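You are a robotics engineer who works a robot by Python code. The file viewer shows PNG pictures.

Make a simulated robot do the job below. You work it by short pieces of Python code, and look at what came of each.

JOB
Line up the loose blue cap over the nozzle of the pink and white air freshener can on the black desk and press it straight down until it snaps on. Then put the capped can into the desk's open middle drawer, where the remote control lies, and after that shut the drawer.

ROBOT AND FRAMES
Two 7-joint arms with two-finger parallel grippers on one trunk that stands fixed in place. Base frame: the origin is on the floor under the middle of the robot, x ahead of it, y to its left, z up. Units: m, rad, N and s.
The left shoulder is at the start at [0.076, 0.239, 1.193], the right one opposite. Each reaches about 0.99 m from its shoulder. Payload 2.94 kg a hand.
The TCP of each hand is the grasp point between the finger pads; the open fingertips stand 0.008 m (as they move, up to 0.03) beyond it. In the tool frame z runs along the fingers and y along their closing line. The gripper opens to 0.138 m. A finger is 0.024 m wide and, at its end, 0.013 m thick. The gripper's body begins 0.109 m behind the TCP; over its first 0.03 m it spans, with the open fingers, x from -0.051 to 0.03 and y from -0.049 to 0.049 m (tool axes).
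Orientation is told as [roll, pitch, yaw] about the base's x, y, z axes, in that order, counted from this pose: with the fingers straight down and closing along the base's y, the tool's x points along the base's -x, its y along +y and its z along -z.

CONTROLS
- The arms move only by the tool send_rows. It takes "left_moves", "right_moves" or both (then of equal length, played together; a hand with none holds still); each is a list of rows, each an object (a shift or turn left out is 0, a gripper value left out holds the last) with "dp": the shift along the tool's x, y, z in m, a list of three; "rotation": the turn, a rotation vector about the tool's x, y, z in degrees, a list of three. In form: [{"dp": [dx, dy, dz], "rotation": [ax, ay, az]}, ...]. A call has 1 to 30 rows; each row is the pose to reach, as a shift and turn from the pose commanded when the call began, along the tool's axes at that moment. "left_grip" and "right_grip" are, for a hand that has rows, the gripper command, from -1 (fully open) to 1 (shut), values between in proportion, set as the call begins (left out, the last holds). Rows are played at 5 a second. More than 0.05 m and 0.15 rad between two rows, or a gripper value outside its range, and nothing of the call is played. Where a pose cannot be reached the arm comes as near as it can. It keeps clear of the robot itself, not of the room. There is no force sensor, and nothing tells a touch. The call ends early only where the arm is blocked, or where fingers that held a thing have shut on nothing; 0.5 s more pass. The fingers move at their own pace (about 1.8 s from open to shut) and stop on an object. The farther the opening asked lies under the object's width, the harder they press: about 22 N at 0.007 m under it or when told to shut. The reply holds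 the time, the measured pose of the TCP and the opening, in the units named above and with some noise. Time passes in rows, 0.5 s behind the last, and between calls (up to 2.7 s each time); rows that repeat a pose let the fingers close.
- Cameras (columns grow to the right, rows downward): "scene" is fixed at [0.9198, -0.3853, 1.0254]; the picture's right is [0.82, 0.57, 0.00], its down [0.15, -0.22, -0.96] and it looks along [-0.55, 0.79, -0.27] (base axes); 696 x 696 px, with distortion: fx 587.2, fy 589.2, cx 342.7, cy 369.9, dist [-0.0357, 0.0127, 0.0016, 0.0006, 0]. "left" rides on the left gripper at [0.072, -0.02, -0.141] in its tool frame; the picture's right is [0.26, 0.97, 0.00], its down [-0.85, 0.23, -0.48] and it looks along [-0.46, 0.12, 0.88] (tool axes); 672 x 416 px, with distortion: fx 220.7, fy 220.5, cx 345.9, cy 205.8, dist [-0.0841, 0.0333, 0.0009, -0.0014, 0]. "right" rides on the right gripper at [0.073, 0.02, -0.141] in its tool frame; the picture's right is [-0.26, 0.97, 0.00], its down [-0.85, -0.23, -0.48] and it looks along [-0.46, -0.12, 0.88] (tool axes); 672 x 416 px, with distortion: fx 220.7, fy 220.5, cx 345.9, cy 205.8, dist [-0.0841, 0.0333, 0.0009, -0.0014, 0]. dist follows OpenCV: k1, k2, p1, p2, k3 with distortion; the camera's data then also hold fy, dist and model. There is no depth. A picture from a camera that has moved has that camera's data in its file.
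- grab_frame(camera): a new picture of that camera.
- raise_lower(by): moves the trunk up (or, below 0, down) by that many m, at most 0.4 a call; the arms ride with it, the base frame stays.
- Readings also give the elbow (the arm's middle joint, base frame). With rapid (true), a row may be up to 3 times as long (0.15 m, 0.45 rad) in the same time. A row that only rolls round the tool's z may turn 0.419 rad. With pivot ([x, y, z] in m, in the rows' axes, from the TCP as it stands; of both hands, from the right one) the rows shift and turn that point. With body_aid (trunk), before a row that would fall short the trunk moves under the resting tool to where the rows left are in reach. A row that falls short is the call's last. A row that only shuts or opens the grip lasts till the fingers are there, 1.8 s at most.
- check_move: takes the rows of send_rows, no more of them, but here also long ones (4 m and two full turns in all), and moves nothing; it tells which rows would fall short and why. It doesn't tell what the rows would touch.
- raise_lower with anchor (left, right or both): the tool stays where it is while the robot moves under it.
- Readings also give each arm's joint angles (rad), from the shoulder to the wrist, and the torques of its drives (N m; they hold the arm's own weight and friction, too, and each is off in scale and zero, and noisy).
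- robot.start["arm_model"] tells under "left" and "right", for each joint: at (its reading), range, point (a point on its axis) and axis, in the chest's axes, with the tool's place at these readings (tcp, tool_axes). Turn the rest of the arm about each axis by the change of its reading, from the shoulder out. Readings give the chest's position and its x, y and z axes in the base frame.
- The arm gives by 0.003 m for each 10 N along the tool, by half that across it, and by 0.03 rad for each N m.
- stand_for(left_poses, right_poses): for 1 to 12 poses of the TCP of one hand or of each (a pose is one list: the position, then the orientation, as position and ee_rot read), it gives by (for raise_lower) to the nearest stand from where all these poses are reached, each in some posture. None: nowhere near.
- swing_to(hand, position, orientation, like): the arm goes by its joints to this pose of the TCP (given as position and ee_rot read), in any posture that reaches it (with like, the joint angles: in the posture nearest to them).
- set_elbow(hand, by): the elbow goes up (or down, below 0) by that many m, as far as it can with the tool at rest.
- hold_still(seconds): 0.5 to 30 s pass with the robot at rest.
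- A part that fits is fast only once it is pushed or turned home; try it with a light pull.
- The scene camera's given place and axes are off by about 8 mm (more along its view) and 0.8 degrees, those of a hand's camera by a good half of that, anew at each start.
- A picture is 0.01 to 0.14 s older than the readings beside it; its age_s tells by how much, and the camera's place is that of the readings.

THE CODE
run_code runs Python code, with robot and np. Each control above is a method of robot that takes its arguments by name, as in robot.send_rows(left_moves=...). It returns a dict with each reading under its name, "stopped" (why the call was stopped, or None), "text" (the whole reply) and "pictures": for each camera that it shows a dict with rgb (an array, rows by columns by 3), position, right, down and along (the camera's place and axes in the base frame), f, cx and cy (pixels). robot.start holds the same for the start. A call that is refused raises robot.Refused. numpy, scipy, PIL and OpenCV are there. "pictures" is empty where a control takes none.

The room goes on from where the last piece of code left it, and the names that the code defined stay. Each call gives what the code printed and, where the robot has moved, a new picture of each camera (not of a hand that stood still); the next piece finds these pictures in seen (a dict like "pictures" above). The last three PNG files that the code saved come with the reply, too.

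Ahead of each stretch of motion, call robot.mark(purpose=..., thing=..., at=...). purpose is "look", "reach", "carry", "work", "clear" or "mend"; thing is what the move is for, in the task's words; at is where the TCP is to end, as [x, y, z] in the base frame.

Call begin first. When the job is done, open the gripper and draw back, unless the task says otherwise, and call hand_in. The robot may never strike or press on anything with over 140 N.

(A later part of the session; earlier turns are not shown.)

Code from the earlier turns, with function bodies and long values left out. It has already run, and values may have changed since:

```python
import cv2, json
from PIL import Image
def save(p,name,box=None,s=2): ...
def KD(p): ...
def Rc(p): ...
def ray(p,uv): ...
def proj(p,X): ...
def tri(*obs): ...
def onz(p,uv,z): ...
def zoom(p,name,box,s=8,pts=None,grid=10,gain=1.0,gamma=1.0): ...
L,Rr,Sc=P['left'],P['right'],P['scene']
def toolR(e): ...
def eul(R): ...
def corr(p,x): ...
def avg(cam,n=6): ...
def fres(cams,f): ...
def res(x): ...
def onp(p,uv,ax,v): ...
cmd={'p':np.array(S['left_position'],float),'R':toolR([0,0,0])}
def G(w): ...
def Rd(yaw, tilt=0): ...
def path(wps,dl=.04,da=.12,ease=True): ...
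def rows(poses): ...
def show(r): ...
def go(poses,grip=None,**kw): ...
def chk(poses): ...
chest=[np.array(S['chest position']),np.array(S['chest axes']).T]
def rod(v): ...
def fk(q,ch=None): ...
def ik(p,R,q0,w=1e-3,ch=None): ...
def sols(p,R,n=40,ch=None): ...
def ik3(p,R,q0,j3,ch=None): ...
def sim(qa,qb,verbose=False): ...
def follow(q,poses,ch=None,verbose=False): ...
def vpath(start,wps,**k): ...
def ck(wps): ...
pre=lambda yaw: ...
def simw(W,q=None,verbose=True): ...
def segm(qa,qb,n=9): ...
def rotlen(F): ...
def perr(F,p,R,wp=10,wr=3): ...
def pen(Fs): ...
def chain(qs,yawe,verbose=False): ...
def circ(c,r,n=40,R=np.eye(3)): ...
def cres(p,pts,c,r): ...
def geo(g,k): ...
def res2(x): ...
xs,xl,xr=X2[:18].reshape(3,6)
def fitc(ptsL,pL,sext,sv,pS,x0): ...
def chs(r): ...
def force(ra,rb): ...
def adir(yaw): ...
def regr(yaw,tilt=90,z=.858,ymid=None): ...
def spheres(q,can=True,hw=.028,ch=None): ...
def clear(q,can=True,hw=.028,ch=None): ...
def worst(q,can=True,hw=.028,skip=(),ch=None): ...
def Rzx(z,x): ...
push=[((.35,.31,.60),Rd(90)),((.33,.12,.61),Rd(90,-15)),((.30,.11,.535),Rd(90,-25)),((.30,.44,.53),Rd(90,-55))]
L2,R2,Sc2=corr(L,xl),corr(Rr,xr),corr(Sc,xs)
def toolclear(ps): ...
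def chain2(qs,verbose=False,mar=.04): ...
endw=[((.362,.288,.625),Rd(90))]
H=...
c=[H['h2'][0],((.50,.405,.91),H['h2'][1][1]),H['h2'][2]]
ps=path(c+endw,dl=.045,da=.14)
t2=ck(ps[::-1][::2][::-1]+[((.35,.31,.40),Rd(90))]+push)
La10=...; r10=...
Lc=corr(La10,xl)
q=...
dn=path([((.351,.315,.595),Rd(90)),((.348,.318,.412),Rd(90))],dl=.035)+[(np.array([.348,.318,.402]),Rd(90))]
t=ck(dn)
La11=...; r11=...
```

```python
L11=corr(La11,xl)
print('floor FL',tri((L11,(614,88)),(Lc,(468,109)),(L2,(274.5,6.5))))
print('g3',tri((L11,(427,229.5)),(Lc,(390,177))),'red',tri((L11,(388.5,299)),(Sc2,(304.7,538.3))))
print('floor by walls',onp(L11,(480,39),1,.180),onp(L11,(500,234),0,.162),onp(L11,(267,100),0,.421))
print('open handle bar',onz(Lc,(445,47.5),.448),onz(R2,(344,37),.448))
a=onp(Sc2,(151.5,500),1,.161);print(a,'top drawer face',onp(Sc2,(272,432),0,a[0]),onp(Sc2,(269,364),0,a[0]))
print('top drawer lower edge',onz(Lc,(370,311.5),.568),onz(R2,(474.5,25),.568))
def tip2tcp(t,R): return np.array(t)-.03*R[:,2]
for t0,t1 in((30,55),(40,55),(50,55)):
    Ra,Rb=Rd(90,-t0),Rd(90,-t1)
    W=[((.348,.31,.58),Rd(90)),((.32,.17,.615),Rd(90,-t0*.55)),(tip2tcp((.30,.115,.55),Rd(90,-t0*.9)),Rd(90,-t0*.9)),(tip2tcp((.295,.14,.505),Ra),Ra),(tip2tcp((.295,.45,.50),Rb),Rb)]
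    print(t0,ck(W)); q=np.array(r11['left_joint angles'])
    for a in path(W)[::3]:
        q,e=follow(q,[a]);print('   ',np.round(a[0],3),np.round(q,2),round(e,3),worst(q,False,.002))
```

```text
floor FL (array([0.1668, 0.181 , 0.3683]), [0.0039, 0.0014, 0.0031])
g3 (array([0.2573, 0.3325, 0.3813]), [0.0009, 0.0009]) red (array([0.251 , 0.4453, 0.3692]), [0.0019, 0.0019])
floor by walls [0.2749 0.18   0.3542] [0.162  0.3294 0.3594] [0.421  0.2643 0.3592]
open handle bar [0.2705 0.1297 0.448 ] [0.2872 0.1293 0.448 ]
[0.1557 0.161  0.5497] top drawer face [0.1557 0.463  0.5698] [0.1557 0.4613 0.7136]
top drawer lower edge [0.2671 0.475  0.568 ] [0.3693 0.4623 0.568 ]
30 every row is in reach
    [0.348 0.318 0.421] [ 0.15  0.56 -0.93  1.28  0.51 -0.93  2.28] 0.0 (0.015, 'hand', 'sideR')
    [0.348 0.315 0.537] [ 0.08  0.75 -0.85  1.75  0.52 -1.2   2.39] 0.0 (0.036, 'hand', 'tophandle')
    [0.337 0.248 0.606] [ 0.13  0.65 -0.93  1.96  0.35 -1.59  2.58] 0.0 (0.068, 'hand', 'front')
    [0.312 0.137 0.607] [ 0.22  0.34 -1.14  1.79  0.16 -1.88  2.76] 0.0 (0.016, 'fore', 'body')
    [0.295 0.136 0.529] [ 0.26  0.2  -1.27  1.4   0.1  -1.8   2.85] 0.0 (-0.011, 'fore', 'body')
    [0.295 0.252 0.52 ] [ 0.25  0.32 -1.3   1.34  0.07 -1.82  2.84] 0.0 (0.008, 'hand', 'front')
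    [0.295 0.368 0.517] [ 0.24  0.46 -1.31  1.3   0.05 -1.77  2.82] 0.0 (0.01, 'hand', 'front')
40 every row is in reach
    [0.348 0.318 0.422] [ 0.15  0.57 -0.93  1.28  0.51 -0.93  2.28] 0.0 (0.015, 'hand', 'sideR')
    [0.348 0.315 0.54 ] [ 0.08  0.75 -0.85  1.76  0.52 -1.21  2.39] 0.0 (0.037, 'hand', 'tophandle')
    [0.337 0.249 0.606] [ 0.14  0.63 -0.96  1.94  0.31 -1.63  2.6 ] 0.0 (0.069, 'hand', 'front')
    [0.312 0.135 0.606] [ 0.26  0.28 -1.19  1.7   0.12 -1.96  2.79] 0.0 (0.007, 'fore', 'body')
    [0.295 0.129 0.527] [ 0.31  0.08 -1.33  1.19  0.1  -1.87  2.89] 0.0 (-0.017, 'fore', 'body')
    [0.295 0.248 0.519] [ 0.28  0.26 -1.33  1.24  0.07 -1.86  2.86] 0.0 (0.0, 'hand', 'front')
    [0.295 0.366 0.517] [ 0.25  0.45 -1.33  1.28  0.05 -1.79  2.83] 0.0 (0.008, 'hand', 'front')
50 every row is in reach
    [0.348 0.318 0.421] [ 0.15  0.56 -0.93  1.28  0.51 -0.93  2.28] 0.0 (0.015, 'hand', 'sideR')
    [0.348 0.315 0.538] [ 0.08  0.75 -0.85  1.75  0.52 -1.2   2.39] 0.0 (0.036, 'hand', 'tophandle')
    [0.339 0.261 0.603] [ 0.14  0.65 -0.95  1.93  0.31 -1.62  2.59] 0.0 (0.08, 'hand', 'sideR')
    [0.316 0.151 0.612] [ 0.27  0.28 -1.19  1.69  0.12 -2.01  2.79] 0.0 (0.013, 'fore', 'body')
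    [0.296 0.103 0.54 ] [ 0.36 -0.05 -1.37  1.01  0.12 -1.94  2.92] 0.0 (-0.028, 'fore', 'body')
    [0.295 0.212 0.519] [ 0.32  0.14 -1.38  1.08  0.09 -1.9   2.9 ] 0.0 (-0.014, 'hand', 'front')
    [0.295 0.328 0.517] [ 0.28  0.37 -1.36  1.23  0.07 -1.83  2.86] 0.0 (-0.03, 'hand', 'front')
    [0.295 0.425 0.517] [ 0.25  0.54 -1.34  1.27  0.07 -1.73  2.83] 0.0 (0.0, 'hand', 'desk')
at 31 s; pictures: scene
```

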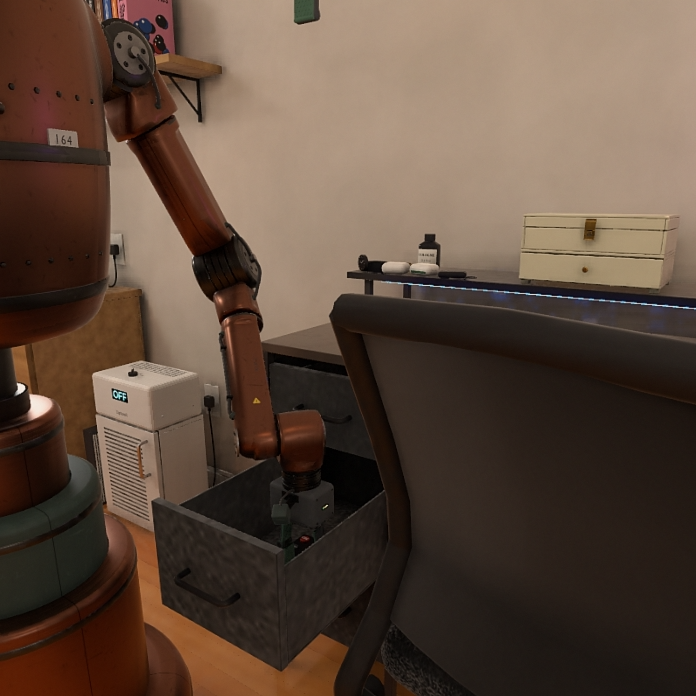

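```python
up=[(cmd['p'],cmd['R'])]+path([((.348,.316,.52),Rd(90)),((.343,.285,.60),Rd(90,-3))],dl=.045)
robot.mark(purpose='clear',thing='capped can',at=[.343,.285,.60])
r=go(up,grip=G(.078)); r12=r
La12=avg('left',4)
zoom(La12,'a.png',(150,0,600,340),3,grid=20,gamma=.55)
```

```text
stopped None t 33.3
  left_position [0.3427, 0.2852, 0.6015]
  left_ee_rot [-0.003, -0.053, 1.569]
  left_gripper_width 0.0783
  left_joint angles [0.086, 0.766, -0.857, 1.965, 0.469, -1.422, 2.501]
  left_joint torques [12.01, 5.14, 6.96, 5.13, -1.05, -0.46, -0.26]
  left_elbow [0.0768, 0.4915, 0.9459]
  chest position [0.0201, 0.0006, 1.2342]
  cmd [0.343 0.285 0.6  ] err [-0.0003  0.0002  0.0015] rot err [ 0.0006 -0.003  -0.002 ]
at 33 s; pictures: scene, left, a.png
```

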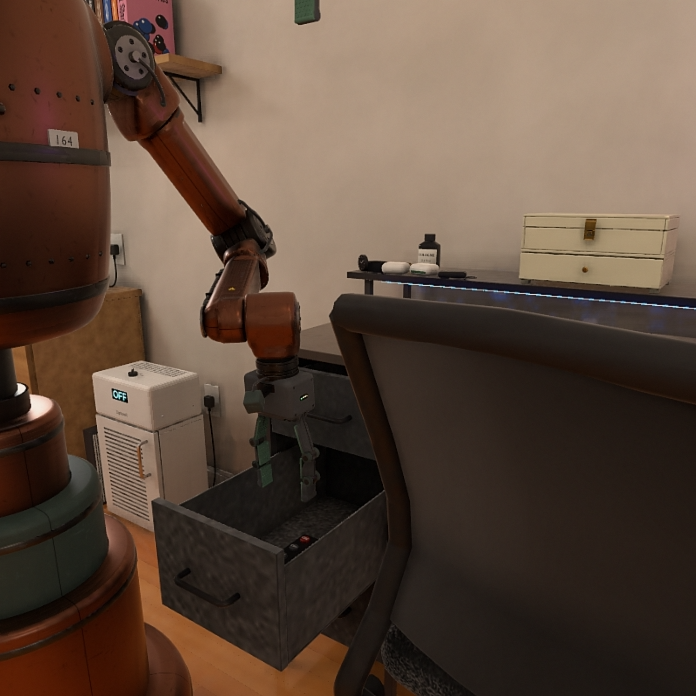

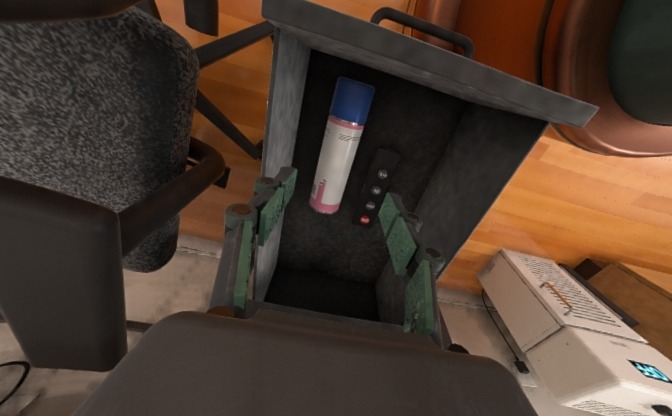

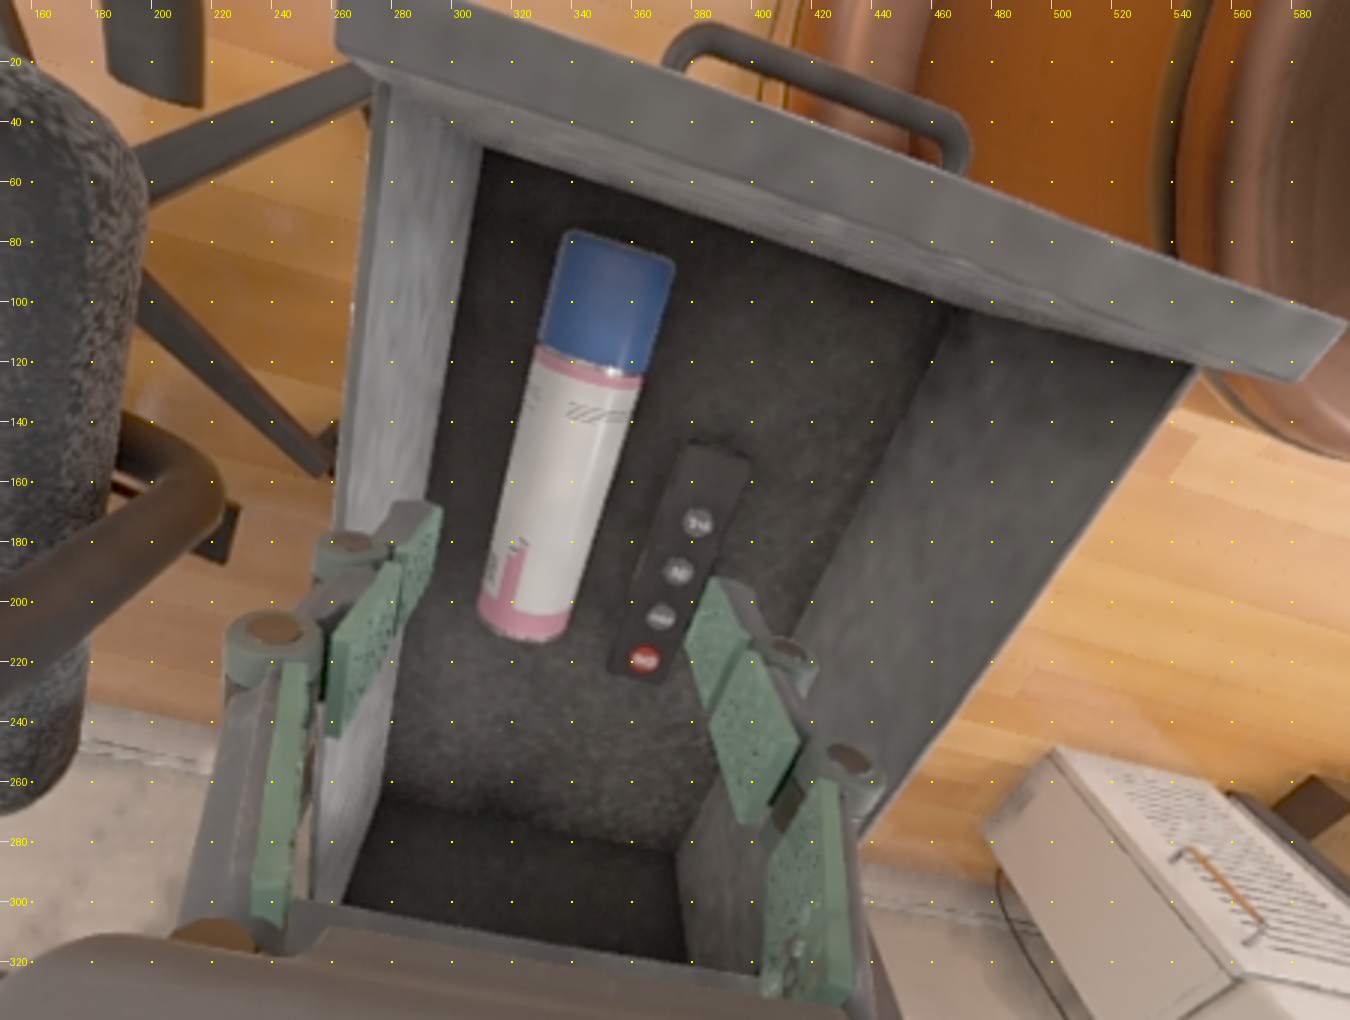

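```python
def cor(x,y,z,t):
    R=Rd(90,-t);return (np.array([x,y,z])-R@np.array([-.012,0,.028]),R)
ap=path([cor(.322,.175,.585,17),cor(.312,.135,.565,23),cor(.305,.145,.51,25)],dl=.042)
ys=[.155,.166,.182,.204,.229,.254,.279,.304,.329,.354,.379,.402,.422,.438,.450,.458,.462,.464]
pu=[cor(.305-.01*(y-.155)/.31,y,.506,25+30*min(1,(y-.155)/.27)) for y in ys]
t=ck(ap+pu);print(len(ap+pu),t)
q=np.array(r12['left_joint angles'])
for a in ap+pu:
    q,e=follow(q,[a]);
print(np.round(q,2),worst(q,False,skip=('hand',)))
p,R=pu[-1];print('body corner',p+R@np.array([-.062,0,-.109]),'wrist',p-.256*R[:,2])
for p,R in ap: print(np.round(p+R@np.array([-.012,0,.028]),3),np.round(p+R@np.array([.012,0,.028]),3))
if t.startswith('every'):
    robot.mark(purpose='work',thing='middle drawer',at=pu[-1][0].tolist())
    r=go(ap+pu); r13=r
    La13=avg('left',4); Sa13=avg('scene',4)
    zoom(Sa13,'a.png',(230,330,410,620),4.5,grid=20,gamma=.55)
    zoom(La13,'b.png',(0,0,672,416),2.2,grid=50,gamma=.6)
```

```text
25 every row is in reach
[ 0.24  0.54 -1.32  1.24  0.05 -1.7   2.82] (0.053, 'fore', 'desk')
body corner [0.295  0.3805 0.6255] wrist [0.295  0.2245 0.6591]
[0.341 0.28  0.576] [0.341 0.256 0.574]
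[0.335 0.242 0.581] [0.335 0.218 0.577]
[0.328 0.204 0.584] [0.328 0.181 0.578]
[0.32  0.167 0.584] [0.32  0.144 0.577]
[0.313 0.135 0.567] [0.313 0.113 0.558]
[0.306 0.139 0.529] [0.306 0.117 0.519]
[0.305 0.145 0.51 ] [0.305 0.123 0.5  ]
stopped None t 38.6
  left_position [0.295, 0.4327, 0.5113]
  left_ee_rot [0.0, -0.959, 1.566]
  left_gripper_width 0.0783
  left_joint angles [0.115, 0.457, -1.082, 1.199, -0.176, -1.674, 2.663]
  left_joint torques [9.95, 3.99, 4.65, 1.89, -1.47, -1.76, -0.27]
  left_elbow [0.083, 0.3891, 0.8864]
  chest position [0.02, 0.0004, 1.2344]
  cmd [0.295  0.4342 0.5122] err [-0.     -0.0015 -0.0009] rot err [-0.0009  0.     -0.0048]
at 39 s; pictures: scene, left, a.png, b.png
```

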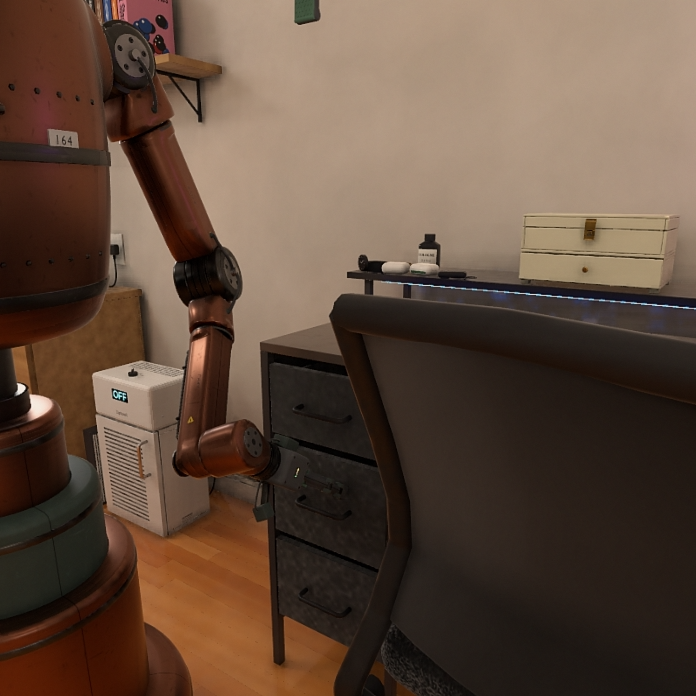

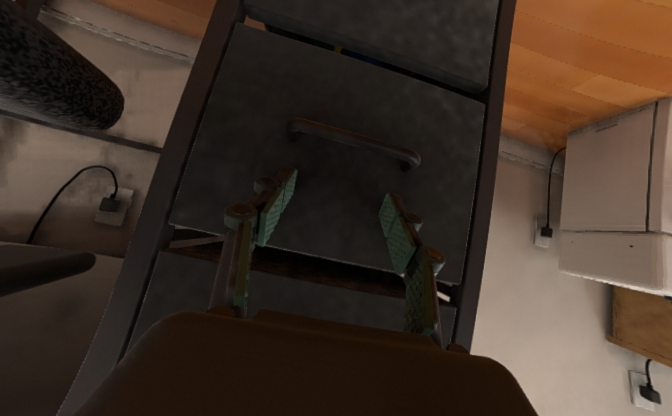

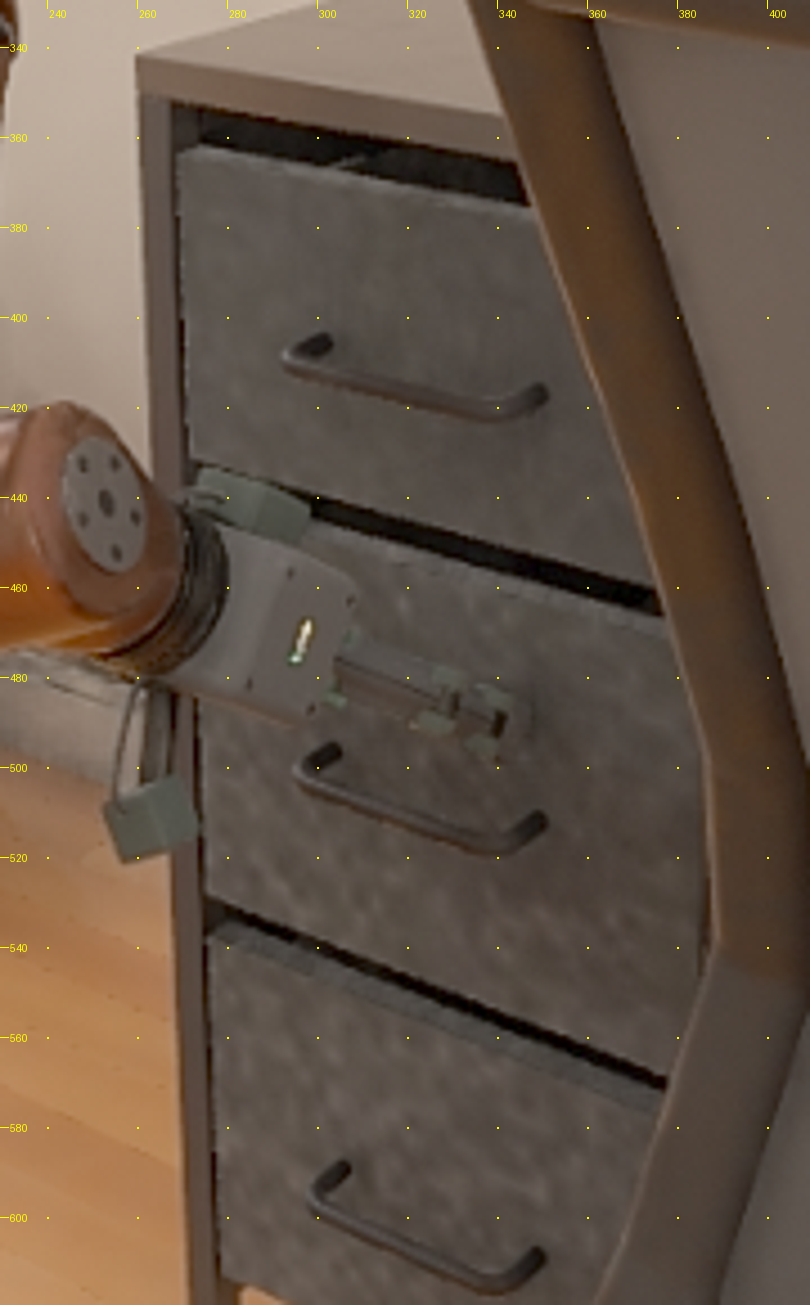

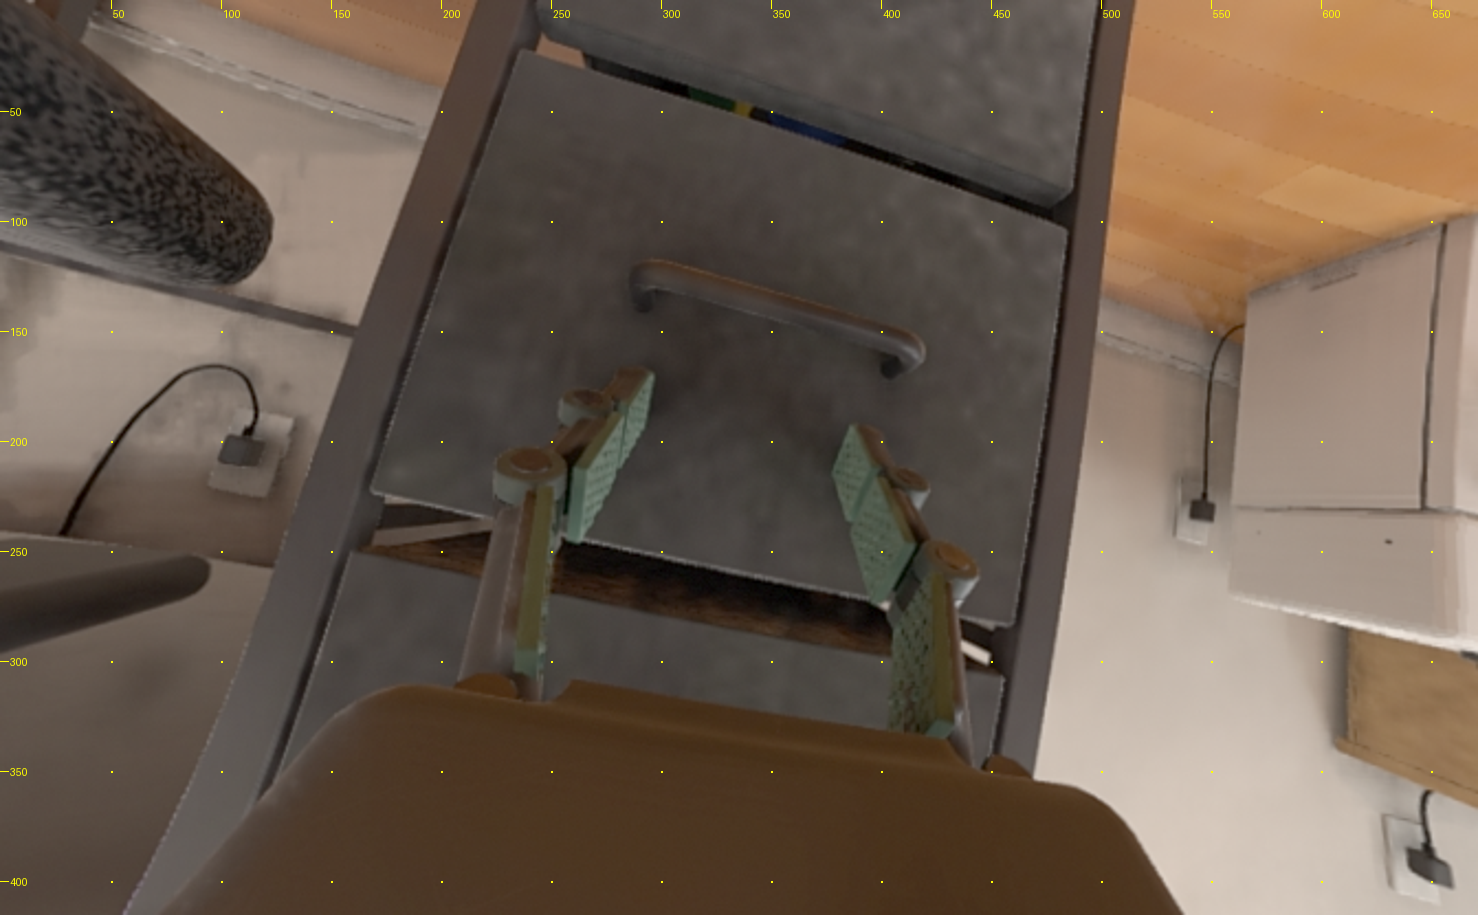

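```python
L13=corr(La13,xl)
zoom(La13,'a.png',(125,170,215,320),7,gamma=.5); zoom(La13,'b.png',(430,230,490,345),9,gamma=.5)
for n,u in[('mid BR',(237,21.5)),('mid TR',(168,222)),('mid BL',(485,104)),('mid TL',(461,282)),('top BR',(159,250)),('top BL',(455.5,306.5)),('bot TL',(487.5,83))]:
    print(n,onp(L13,u,1,.461))
zoom(Sa13,'c.png',(280,395,365,625),6,gamma=.5)
```

```text
mid BR [0.4244 0.461  0.3588]
mid TR [0.4246 0.461  0.555 ]
mid BL [0.1569 0.461  0.3601]
mid TL [0.1563 0.461  0.5531]
top BR [0.4248 0.461  0.5785]
top BL [0.1577 0.461  0.5769]
bot TL [0.1569 0.461  0.3333]
at 39 s; pictures: a.png, b.png, c.png
```

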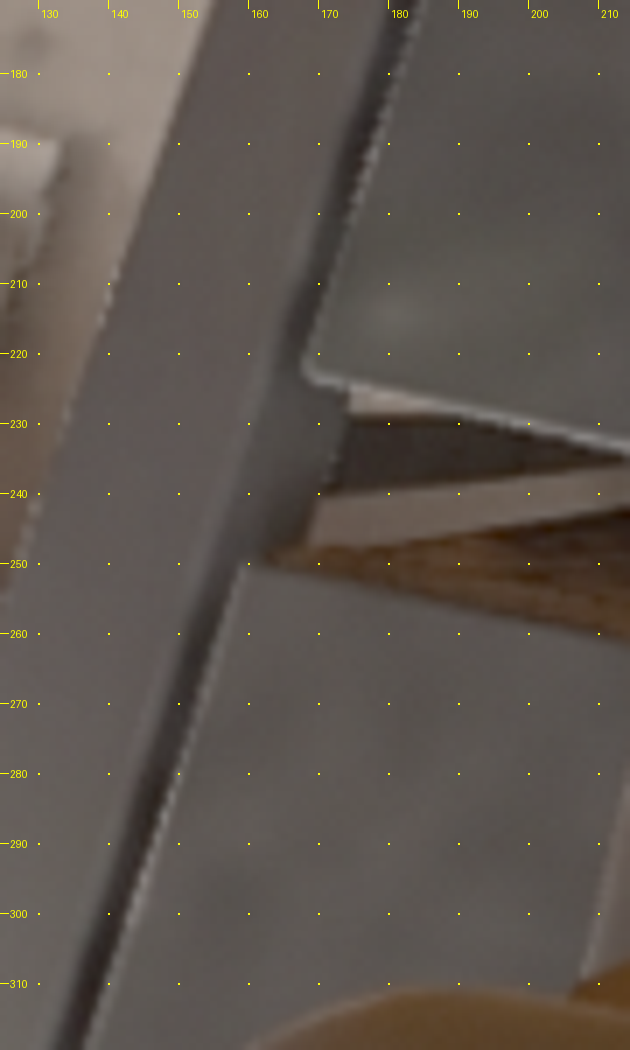

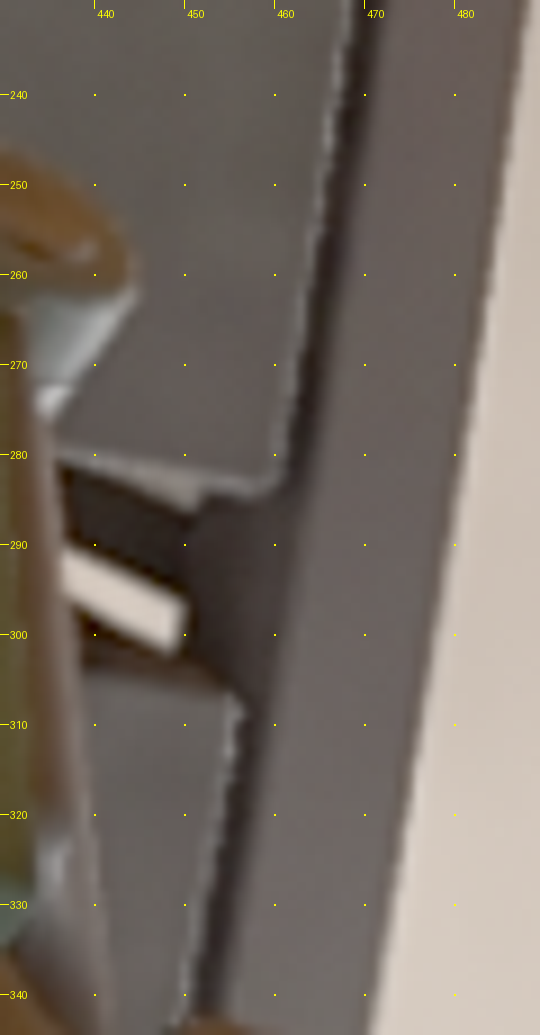

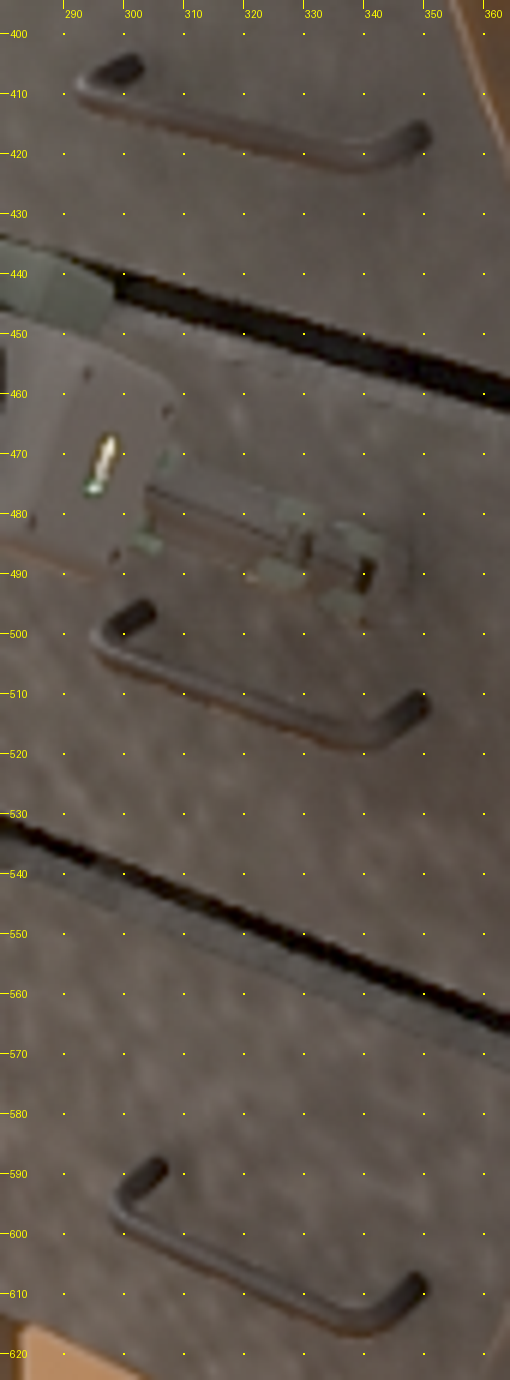

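```python
bk=path([((.33,.29,.60),Rd(90,-35))]);print(ck(bk))
robot.mark(purpose='clear',thing='middle drawer',at=[.33,.29,.60])
r=go(bk,grip=-1)
Sa14=avg('scene',4);La14=avg('left',3)
zoom(Sa14,'a.png',(230,330,410,640),4,grid=20,gamma=.55)
a=np.asarray(Sc['rgb'],float);b=Sa14['rgb'];b=b*np.median(a/(b+1e-3))
Image.fromarray(np.clip(np.abs(cv2.GaussianBlur(a-b,(3,3),0)).max(2)*5,0,255).astype(np.uint8)).save('b.png')
```

```text
every row is in reach
stopped None t 40.2
  left_position [0.3297, 0.2893, 0.6015]
  left_ee_rot [-0.001, -0.615, 1.57]
  left_gripper_width 0.1376
  left_joint angles [0.108, 0.429, -0.956, 1.707, -0.063, -1.892, 2.515]
  left_joint torques [11.88, -0.5, 4.79, 5.28, -1.44, -1.23, -0.2]
  left_elbow [0.0797, 0.3792, 0.8847]
  chest position [0.0201, 0.0003, 1.2346]
  cmd [0.33 0.29 0.6 ] err [-0.0003 -0.0007  0.0015] rot err [ 0.0041 -0.0008 -0.0014]
at 40 s; pictures: scene, left, a.png, b.png
```

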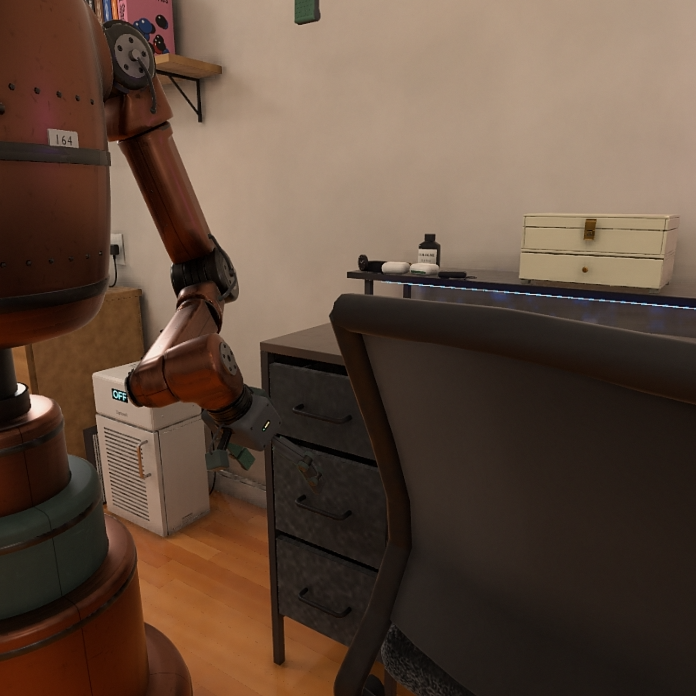

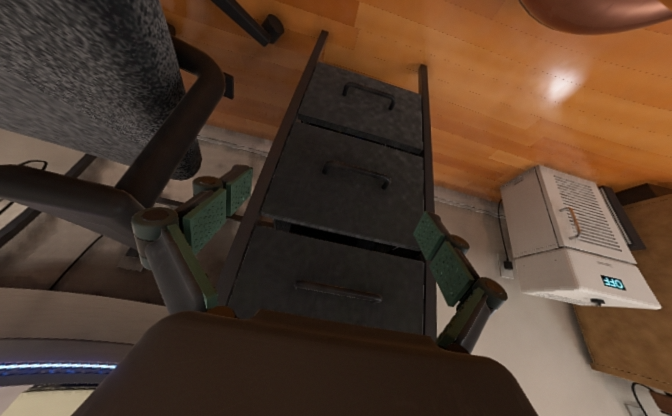

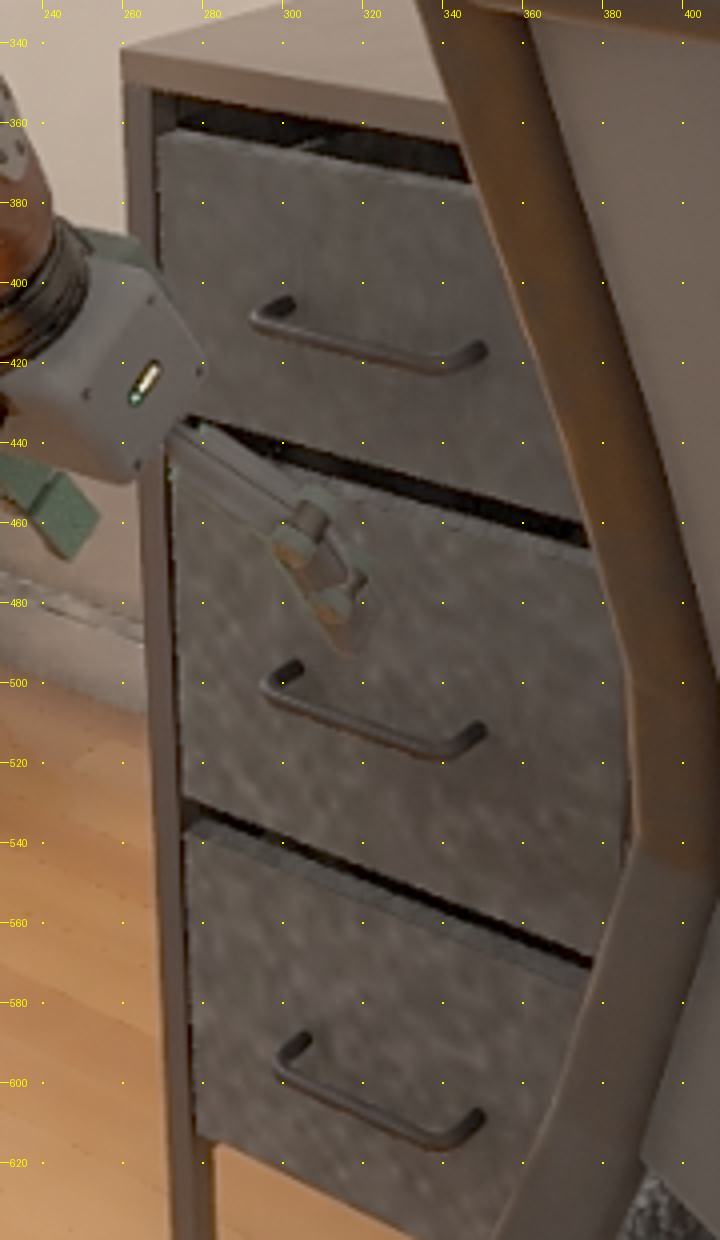

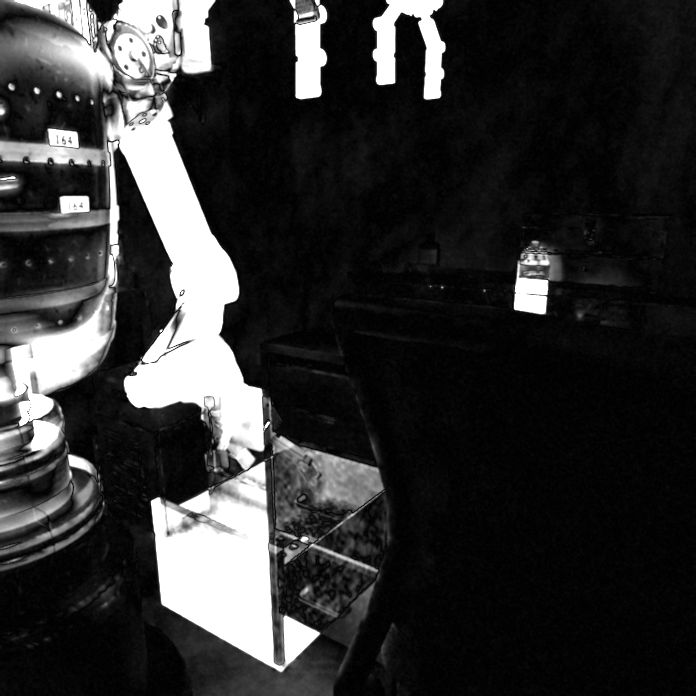

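Request:
hand_in()

```text
Handed in.
```

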